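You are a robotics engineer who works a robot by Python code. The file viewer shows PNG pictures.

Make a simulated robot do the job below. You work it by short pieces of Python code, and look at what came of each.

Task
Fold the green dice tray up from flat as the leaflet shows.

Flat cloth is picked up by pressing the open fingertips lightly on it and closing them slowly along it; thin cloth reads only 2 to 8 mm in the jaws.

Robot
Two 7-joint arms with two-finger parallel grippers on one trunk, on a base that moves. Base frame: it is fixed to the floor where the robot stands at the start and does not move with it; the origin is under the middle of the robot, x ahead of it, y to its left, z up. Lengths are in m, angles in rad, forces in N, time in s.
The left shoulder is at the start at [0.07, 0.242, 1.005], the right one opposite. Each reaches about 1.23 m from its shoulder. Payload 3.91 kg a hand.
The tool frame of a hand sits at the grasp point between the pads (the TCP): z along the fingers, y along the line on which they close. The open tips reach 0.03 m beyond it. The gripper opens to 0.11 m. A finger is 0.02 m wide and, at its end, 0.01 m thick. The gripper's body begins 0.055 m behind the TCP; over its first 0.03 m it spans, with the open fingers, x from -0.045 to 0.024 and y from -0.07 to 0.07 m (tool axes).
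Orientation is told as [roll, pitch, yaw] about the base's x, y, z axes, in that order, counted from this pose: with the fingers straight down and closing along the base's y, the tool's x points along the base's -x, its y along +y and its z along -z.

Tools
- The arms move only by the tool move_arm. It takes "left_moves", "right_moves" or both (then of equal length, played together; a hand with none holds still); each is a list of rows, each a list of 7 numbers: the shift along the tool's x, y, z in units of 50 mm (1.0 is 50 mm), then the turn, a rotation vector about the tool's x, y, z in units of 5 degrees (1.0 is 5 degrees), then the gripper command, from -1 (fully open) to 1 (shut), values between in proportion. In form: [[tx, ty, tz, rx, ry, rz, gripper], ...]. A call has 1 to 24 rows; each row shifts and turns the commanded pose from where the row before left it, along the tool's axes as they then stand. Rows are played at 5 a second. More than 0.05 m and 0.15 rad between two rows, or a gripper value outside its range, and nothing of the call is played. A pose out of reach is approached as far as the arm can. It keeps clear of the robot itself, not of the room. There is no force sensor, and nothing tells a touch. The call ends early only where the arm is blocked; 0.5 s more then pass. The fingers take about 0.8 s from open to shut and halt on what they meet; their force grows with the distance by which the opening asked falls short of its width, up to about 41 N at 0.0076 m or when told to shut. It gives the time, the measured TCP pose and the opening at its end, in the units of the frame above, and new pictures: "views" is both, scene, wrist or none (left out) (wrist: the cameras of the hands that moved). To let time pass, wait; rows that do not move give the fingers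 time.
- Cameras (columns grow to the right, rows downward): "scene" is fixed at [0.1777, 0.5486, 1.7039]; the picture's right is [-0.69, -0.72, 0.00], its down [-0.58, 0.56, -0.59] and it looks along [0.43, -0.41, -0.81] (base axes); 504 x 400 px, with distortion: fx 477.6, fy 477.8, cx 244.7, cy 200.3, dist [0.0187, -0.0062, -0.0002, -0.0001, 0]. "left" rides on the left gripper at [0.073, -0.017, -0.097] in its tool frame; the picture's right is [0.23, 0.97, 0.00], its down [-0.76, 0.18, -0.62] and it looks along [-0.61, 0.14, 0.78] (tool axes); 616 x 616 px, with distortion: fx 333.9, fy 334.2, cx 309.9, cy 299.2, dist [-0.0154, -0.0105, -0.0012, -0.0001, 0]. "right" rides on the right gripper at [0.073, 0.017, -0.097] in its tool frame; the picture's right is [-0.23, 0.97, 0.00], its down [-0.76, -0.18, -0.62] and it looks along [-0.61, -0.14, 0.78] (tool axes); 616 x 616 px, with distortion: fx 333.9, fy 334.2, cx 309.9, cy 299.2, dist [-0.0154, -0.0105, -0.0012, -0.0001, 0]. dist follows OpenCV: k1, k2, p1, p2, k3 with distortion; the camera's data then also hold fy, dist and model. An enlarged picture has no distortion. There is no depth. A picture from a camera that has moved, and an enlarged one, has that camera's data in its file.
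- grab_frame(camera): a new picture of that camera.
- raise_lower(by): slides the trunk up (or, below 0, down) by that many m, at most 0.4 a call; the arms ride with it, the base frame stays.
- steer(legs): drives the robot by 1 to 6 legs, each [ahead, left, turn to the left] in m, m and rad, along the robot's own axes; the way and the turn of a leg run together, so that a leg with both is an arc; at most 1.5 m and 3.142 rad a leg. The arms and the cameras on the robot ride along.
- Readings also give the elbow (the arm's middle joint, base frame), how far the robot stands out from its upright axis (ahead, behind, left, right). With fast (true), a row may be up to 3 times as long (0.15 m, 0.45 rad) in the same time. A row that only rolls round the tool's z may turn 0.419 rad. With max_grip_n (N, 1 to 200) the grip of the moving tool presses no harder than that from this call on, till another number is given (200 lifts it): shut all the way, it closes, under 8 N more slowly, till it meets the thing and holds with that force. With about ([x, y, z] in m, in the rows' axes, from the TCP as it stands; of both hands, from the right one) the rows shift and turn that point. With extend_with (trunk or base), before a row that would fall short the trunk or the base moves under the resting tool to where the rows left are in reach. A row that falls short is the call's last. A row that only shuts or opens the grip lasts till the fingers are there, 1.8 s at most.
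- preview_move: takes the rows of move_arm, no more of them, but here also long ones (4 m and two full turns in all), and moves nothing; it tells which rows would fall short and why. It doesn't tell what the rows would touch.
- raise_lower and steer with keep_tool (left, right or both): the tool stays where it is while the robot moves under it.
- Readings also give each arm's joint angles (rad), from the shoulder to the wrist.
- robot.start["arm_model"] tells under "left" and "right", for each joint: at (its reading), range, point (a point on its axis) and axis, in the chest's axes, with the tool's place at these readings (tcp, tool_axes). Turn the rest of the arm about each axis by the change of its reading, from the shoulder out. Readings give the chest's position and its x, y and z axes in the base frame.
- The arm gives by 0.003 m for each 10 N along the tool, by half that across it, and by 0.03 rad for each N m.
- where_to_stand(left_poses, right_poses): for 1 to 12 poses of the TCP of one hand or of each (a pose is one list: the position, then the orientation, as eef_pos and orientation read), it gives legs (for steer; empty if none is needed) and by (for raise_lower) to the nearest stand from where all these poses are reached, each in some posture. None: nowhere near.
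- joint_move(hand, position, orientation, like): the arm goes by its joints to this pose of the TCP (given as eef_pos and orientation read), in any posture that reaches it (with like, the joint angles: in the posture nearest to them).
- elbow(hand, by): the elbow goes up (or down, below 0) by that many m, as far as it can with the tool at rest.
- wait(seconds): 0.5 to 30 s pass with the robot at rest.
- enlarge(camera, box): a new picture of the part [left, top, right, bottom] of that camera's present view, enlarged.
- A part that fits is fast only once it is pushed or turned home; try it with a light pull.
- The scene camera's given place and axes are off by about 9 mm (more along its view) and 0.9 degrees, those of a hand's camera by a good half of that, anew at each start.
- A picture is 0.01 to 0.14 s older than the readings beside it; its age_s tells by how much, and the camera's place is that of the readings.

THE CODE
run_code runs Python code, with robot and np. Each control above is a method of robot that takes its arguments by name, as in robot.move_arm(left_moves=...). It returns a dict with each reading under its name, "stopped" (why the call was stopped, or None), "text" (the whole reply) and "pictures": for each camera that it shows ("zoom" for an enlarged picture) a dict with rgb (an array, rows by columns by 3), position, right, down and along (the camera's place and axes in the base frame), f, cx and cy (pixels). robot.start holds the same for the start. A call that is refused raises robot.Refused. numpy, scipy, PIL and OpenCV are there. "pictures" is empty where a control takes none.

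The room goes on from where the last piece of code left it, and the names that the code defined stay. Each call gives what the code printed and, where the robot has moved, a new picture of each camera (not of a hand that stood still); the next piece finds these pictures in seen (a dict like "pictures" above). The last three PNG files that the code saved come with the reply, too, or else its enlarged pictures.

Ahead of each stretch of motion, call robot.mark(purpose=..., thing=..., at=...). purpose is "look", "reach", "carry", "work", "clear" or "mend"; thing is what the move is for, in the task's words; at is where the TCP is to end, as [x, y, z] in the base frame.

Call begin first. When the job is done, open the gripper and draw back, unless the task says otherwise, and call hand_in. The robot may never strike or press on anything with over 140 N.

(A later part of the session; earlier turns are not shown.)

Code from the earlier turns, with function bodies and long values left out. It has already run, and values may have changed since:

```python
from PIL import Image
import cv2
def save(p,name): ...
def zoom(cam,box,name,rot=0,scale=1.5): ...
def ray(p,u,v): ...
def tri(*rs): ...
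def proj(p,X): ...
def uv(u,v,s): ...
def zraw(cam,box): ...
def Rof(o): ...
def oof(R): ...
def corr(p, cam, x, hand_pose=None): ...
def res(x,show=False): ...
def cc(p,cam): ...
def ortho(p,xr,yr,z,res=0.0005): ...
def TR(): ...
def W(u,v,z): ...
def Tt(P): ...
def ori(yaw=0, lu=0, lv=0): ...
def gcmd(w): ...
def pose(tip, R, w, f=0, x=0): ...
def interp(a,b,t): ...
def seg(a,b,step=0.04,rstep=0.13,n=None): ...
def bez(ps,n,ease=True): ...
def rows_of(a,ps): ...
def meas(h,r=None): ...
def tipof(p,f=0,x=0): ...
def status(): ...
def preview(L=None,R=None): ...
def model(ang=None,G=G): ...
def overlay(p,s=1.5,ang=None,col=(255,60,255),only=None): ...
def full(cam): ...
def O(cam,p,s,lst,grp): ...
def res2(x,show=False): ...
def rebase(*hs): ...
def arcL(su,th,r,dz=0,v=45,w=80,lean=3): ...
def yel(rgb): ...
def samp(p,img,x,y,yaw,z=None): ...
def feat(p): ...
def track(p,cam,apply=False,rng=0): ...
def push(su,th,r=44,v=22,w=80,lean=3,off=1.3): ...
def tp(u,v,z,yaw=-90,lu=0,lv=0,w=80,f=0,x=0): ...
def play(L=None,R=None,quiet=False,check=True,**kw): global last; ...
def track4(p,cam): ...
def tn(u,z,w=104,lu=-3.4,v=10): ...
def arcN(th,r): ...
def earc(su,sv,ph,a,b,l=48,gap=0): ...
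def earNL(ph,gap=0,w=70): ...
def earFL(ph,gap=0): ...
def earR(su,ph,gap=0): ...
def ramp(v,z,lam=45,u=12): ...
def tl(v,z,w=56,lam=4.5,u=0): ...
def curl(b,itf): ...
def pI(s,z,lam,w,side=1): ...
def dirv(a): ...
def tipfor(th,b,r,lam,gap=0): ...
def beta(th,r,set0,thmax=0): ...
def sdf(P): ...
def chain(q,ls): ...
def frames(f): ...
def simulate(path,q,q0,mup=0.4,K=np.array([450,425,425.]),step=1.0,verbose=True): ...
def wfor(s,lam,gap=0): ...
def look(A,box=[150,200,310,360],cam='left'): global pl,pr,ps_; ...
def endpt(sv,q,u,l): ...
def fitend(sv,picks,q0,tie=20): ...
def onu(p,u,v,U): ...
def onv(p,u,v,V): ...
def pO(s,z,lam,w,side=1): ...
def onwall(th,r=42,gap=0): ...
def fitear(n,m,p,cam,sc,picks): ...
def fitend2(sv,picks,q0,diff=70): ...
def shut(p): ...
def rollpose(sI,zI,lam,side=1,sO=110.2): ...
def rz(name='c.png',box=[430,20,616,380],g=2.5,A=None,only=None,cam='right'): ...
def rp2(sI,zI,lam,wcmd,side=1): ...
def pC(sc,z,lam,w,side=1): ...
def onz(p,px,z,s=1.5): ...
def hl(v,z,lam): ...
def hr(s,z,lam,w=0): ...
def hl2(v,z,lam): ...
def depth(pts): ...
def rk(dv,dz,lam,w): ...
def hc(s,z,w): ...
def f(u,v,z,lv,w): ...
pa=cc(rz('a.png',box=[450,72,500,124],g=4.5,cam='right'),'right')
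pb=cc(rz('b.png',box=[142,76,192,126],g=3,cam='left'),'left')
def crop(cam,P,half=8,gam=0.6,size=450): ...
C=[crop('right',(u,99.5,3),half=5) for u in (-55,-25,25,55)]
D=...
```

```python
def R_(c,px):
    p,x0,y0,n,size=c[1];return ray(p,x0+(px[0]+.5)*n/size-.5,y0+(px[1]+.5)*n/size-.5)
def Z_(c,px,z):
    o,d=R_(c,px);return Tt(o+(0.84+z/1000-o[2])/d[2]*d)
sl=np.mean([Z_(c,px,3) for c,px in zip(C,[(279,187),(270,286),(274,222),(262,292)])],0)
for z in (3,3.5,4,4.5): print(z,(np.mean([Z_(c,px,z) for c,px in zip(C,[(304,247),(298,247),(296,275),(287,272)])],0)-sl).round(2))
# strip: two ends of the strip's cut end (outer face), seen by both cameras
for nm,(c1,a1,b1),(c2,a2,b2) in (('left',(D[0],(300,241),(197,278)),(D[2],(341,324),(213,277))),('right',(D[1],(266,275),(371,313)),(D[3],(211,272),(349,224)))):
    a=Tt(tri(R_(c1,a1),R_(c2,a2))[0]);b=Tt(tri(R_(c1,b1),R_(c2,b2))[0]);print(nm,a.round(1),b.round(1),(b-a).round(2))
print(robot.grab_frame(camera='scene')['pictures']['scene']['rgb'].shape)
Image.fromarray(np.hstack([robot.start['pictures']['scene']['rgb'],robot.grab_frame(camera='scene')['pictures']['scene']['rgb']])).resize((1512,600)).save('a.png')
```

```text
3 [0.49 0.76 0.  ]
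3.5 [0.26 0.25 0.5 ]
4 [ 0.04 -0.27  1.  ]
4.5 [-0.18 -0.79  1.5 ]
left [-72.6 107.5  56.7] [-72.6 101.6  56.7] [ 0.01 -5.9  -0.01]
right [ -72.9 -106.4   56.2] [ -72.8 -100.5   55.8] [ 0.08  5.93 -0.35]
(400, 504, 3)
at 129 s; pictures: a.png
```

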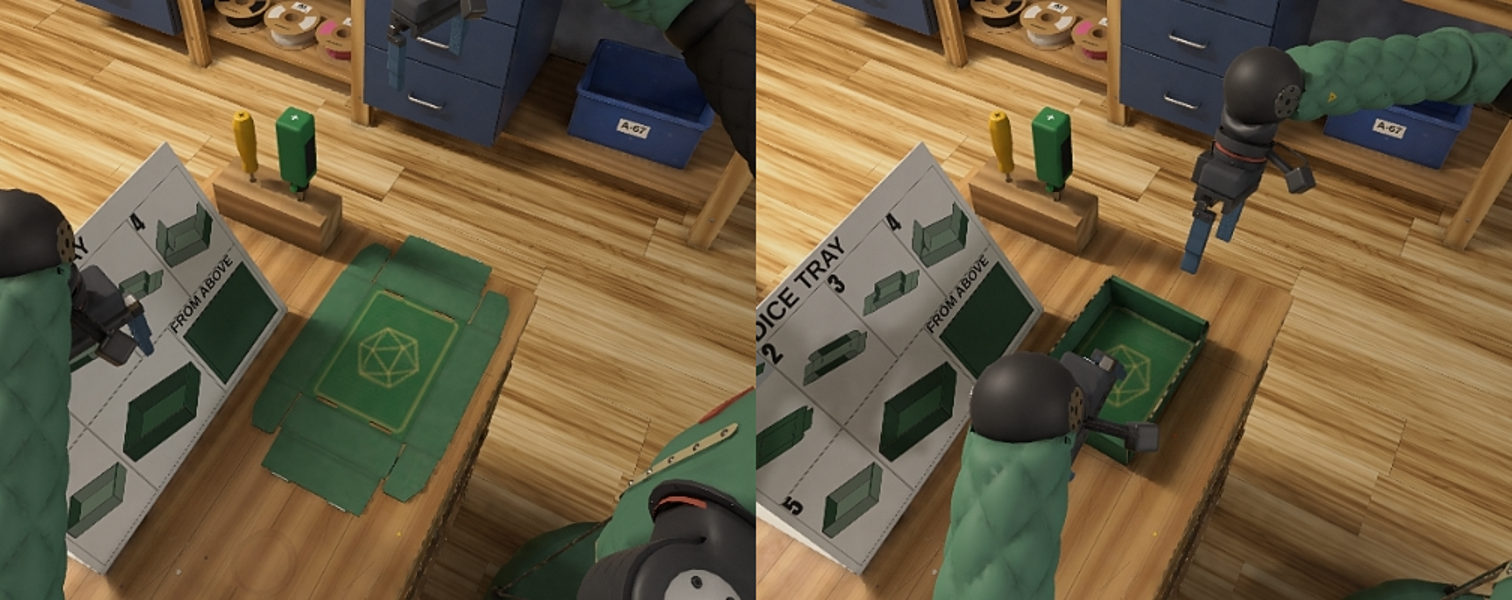

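```python
L=[f(-39,135,143,22,75),f(-28,125,124,16,40),f(-15,114,102,9.5,8),f(-4,105,82,4,0),f(1.5,101.5,68,0.7,0),f(2.5,100.5,59,0,0),f(2.5,100.5,52,0,0),f(2.5,100.5,47,0,0)]
robot.mark(purpose='work',thing='rolled left end wall of the dice tray',at=list(map(float,L[-1][0])))
play(L=L)
def four(cam,sv,name,dv=0):
    C=[crop(cam,(u,sv*99.5+dv,3),half=5) for u in (-55,-25,25,55)]
    Image.fromarray(np.vstack([np.hstack([C[0][0],C[1][0]]),np.hstack([C[2][0],C[3][0]])])).save(name);return C
C=four('right',1,'a.png');rz('b.png',box=[450,72,500,124],g=3.5,cam='right')
```

```text
left tip [-0.7 99.8 55. ] err(mm,tray) [-3.5 -0.6  8. ] rot err [-0.17 -0.75  0.32] w 0.0 q [ 1.49  1.08 -1.28  2.1   1.63 -1.77  1.31]
right tip [ -45.9 -137.8  153.8] err(mm,tray) [-1.   2.2  0.8] rot err [ 0.04 -0.   -0.13] w 110.0 q [ 1.6   0.53 -1.28  1.87 -1.26  1.46 -2.05]
at 130 s; pictures: scene, left, a.png, b.png
```

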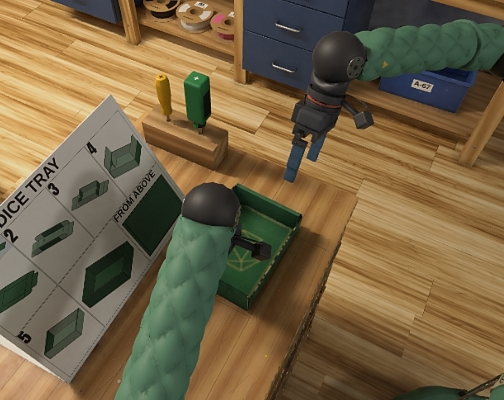

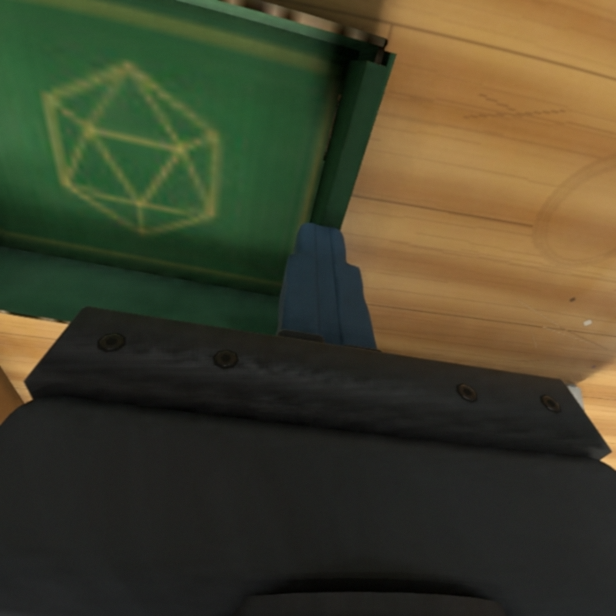

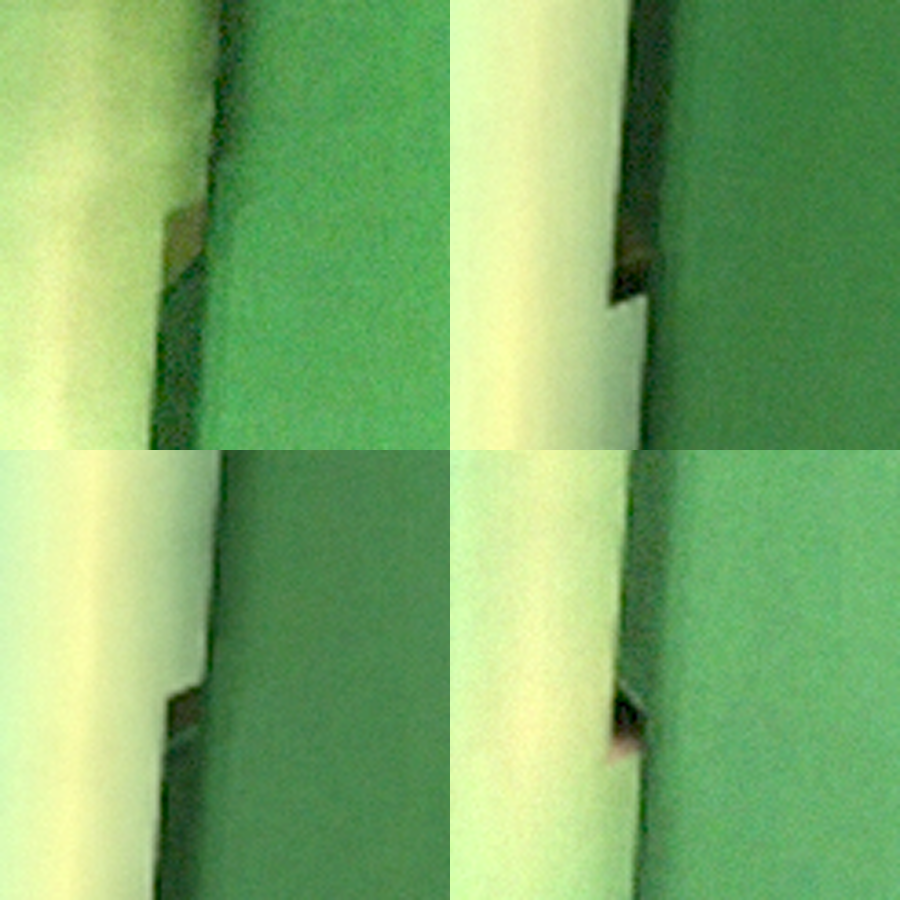

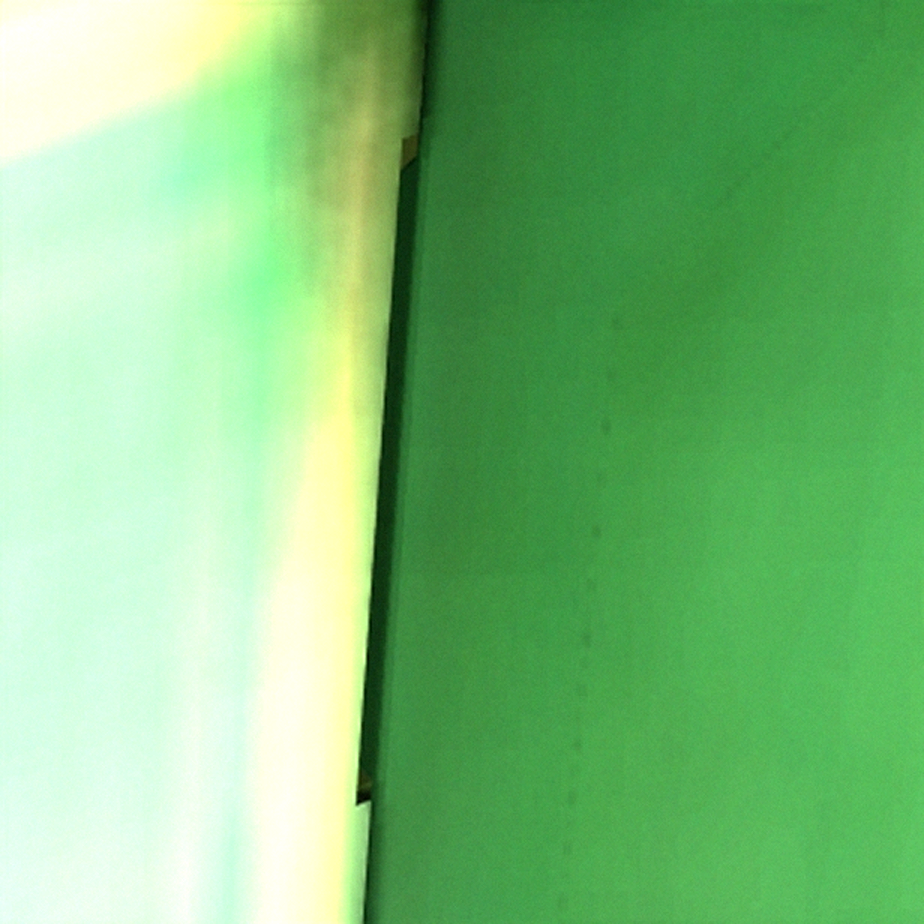

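```python
L=[f(2.5,100.5,57,0,0),f(1,102,72,1.5,0),f(-5,108,92,6,20),f(-14,116,112,11.5,45),f(-24,125,130,17,70),f(-34,132,142,21,95),f(-41,137,150,24,110),f(-45,140,153,25,110)]
robot.mark(purpose='clear',thing='dice tray',at=list(map(float,L[-1][0])))
play(L=L)
C=four('right',1,'a.png');C2=four('left',-1,'b.png',dv=-4);rz('c.png',box=[450,72,500,124],g=3.5,cam='right')
```

```text
left tip [-47.5 140.1 153.7] err(mm,tray) [-2.8  0.2  0.6] rot err [-0.21 -0.46  0.38] w 109.7 q [ 1.46  1.33 -1.07  2.18  1.93 -1.49  1.19]
right tip [ -44.7 -138.1  152.1] err(mm,tray) [ 0.3  1.9 -0.9] rot err [ 0.04 -0.   -0.13] w 110.0 q [ 1.6   0.53 -1.28  1.87 -1.26  1.46 -2.05]
at 132 s; pictures: scene, left, a.png, b.png, c.png
```

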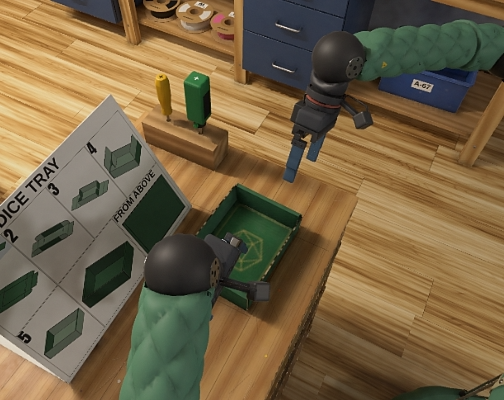

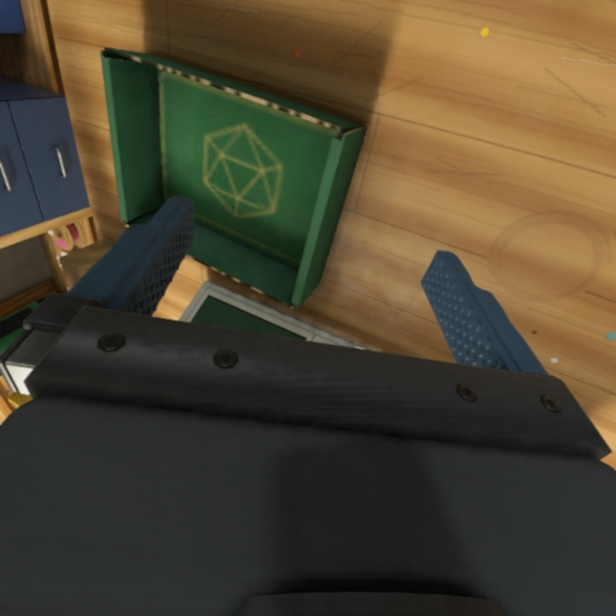

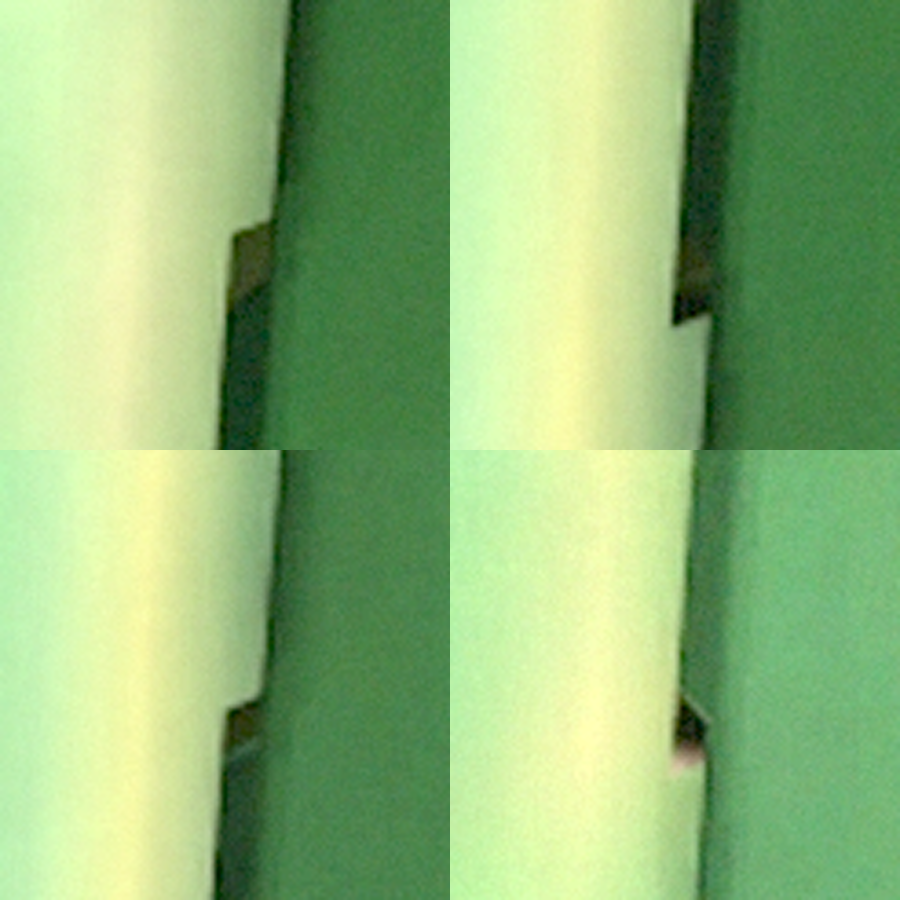

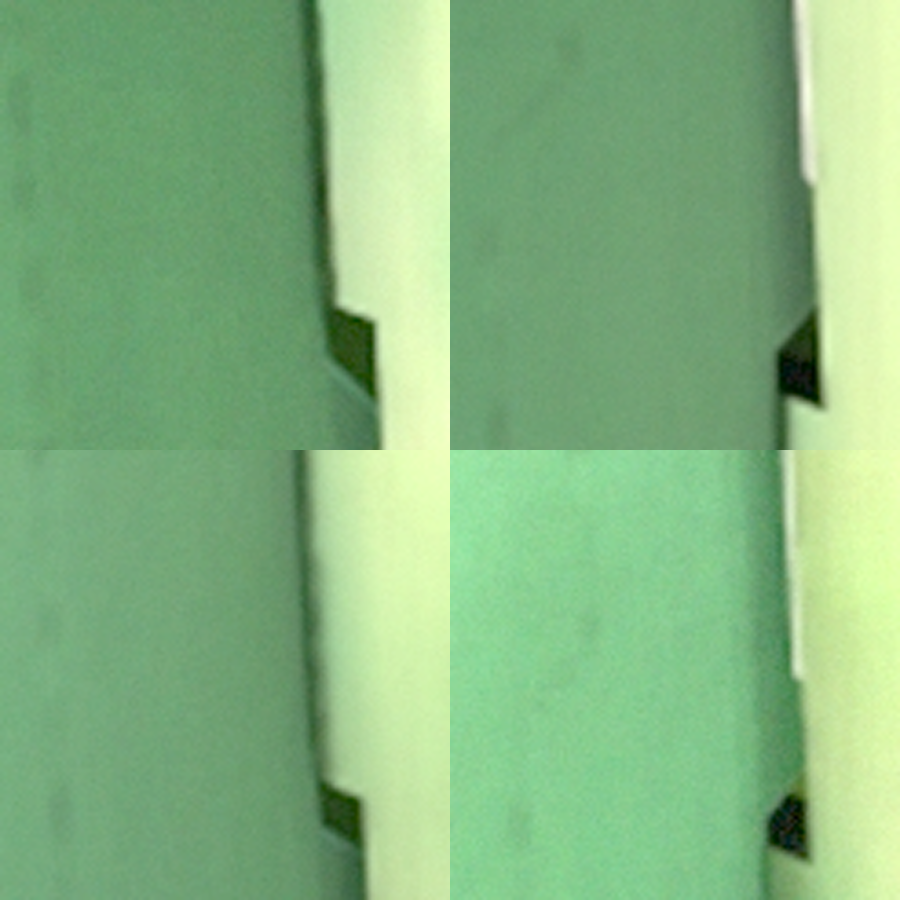

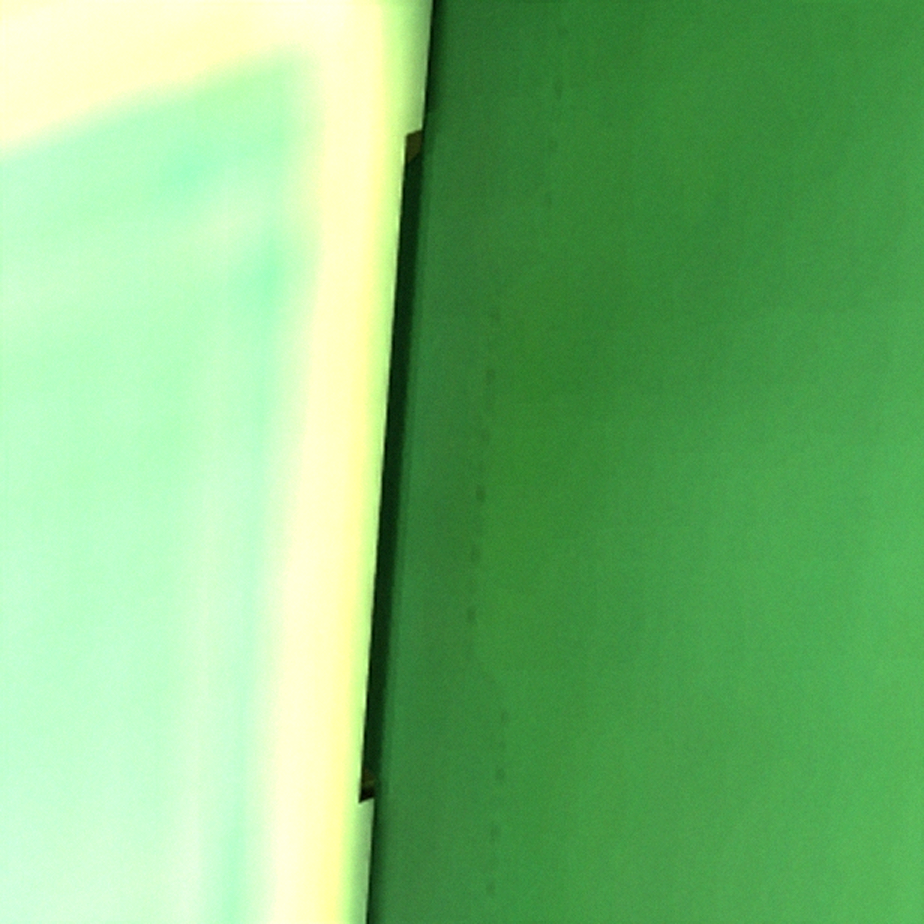

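```python
sl=np.mean([Z_(c,px,3) for c,px in zip(C,[(233,233),(222,327),(226,261),(221,326)])],0)
print('left');
for z in (3,3.5,4): print(z,(np.mean([Z_(c,px,z) for c,px in zip(C,[(269,279),(266,282),(262,298),(258,278)])],0)-sl).round(2))
sl=np.mean([Z_(c,px,3) for c,px in zip(C2,[(375,321),(376,409),(362,348),(362,412)])],0)
print('right')
for z in (3,3.5,4): print(z,(np.mean([Z_(c,px,z) for c,px in zip(C2,[(329,357),(327,357),(321,371),(317,373)])],0)-sl).round(2))
import os,glob
print(os.getcwd(),len(os.listdir('.')),sorted(os.listdir('.'))[-8:])
```

```text
left
3 [0.23 1.13 0.  ]
3.5 [0.01 0.61 0.5 ]
4 [-0.21  0.08  1.  ]
right
3 [ 0.21 -1.38  0.  ]
3.5 [-0.01 -0.88  0.5 ]
4 [-0.24 -0.39  1.  ]
/workdir/runs/start0 10 ['.new', '.shown', 'a.png', 'b.png', 'c.png', 'now.json', 'pics', 'printed.txt']
at 132 s; pictures: none, as the robot has not moved
```

```python
fs=[x for x in sorted(os.listdir('pics')) if x.split('_')[0].isdigit() and 375<=int(x.split('_')[0])<=392];print(fs)
ims=[np.clip(np.array(Image.open('pics/'+x).convert('RGB').resize((308,308))).astype('f4')*2.5,0,255).astype('u1') for x in fs if 'zoom' in x][:12]
while len(ims)<12: ims.append(np.zeros_like(ims[0]))
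Image.fromarray(np.vstack([np.hstack(ims[i:i+4]) for i in (0,4,8)])).save('a.png')
```

```text
['377_zoom.json', '377_zoom.png', '378_zoom.json', '378_zoom.png', '379_zoom.json', '379_zoom.png', '380_left.json', '380_left.png', '380_right.json', '380_right.png', '380_scene.json', '380_scene.png', '381_zoom.json', '381_zoom.png', '382_zoom.json', '382_zoom.png', '383_zoom.json', '383_zoom.png', '384_zoom.json', '384_zoom.png', '385_zoom.json', '385_zoom.png', '386_zoom.json', '386_zoom.png', '387_zoom.json', '387_zoom.png', '390_zoom.json', '390_zoom.png', '391_zoom.json', '391_zoom.png', '392_zoom.json', '392_zoom.png']
Traceback (most recent call last):
  File "code127", line 2, in <module>
    ims=[np.clip(np.array(Image.open('pics/'+x).convert('RGB').resize((308,308))).astype('f4')*2.5,0,255).astype('u1') for x in fs if 'zoom' in x][:12]
                          ~~~~~~~~~~^^^^^^^^^^^
PIL.UnidentifiedImageError: cannot identify image file 'pics/377_zoom.json'
at 132 s; pictures: none, as the robot has not moved
```

```python
ims=[np.clip(np.array(Image.open('pics/%d_zoom.png'%k).convert('RGB')).astype('f4')*4,0,255).astype('u1')[:,130:300] for k in (377,381)]
Image.fromarray(np.hstack(ims)).resize((680,1232)).save('a.png')
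rz('b.png',box=[90,30,380,320],g=1.5,cam='left')
```

```text
at 132 s; pictures: a.png, b.png
```

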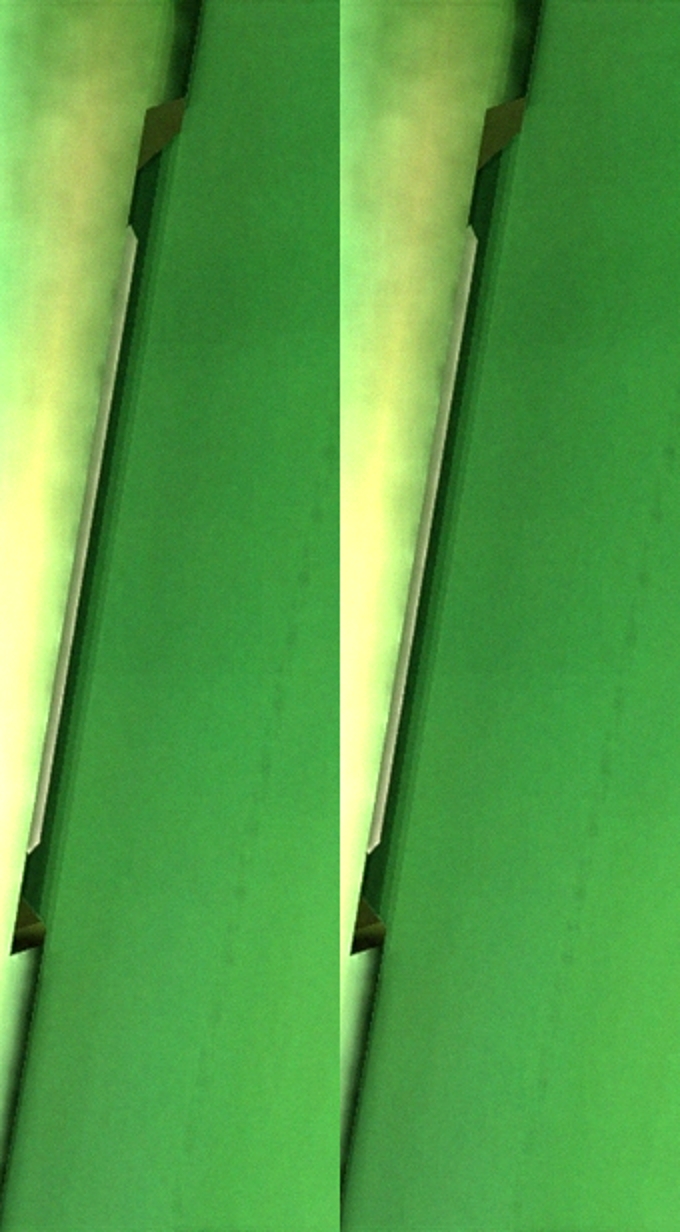

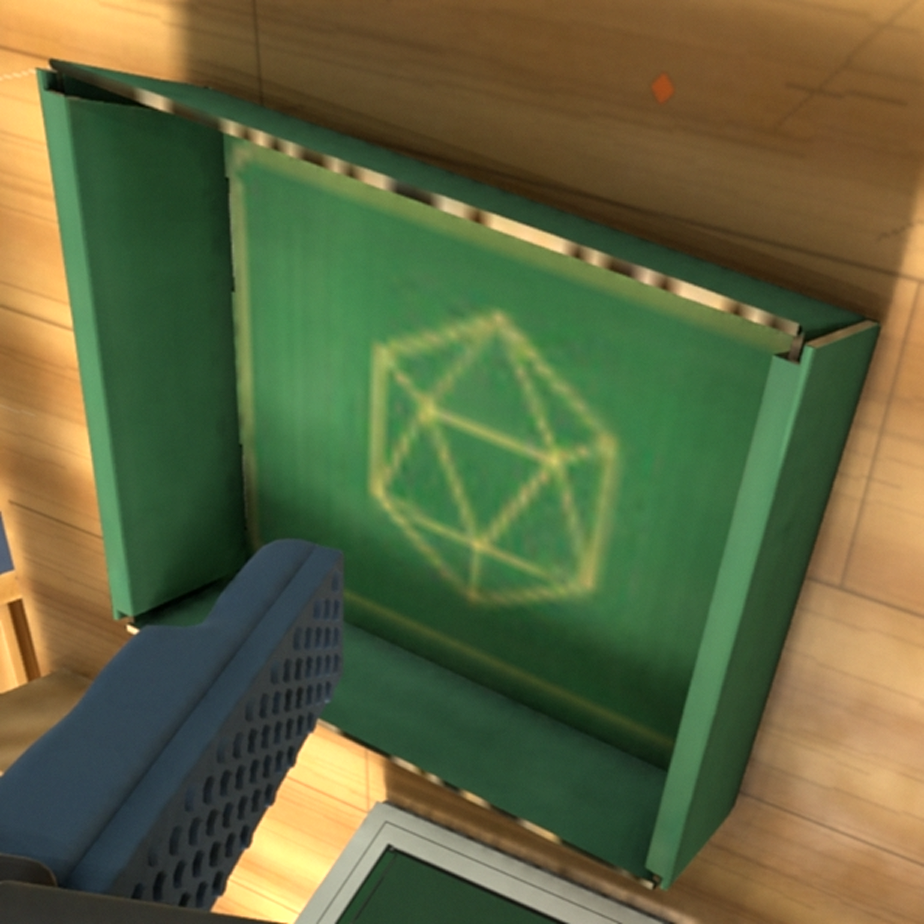

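Request:
hand_in()

```text
Handed in.
```

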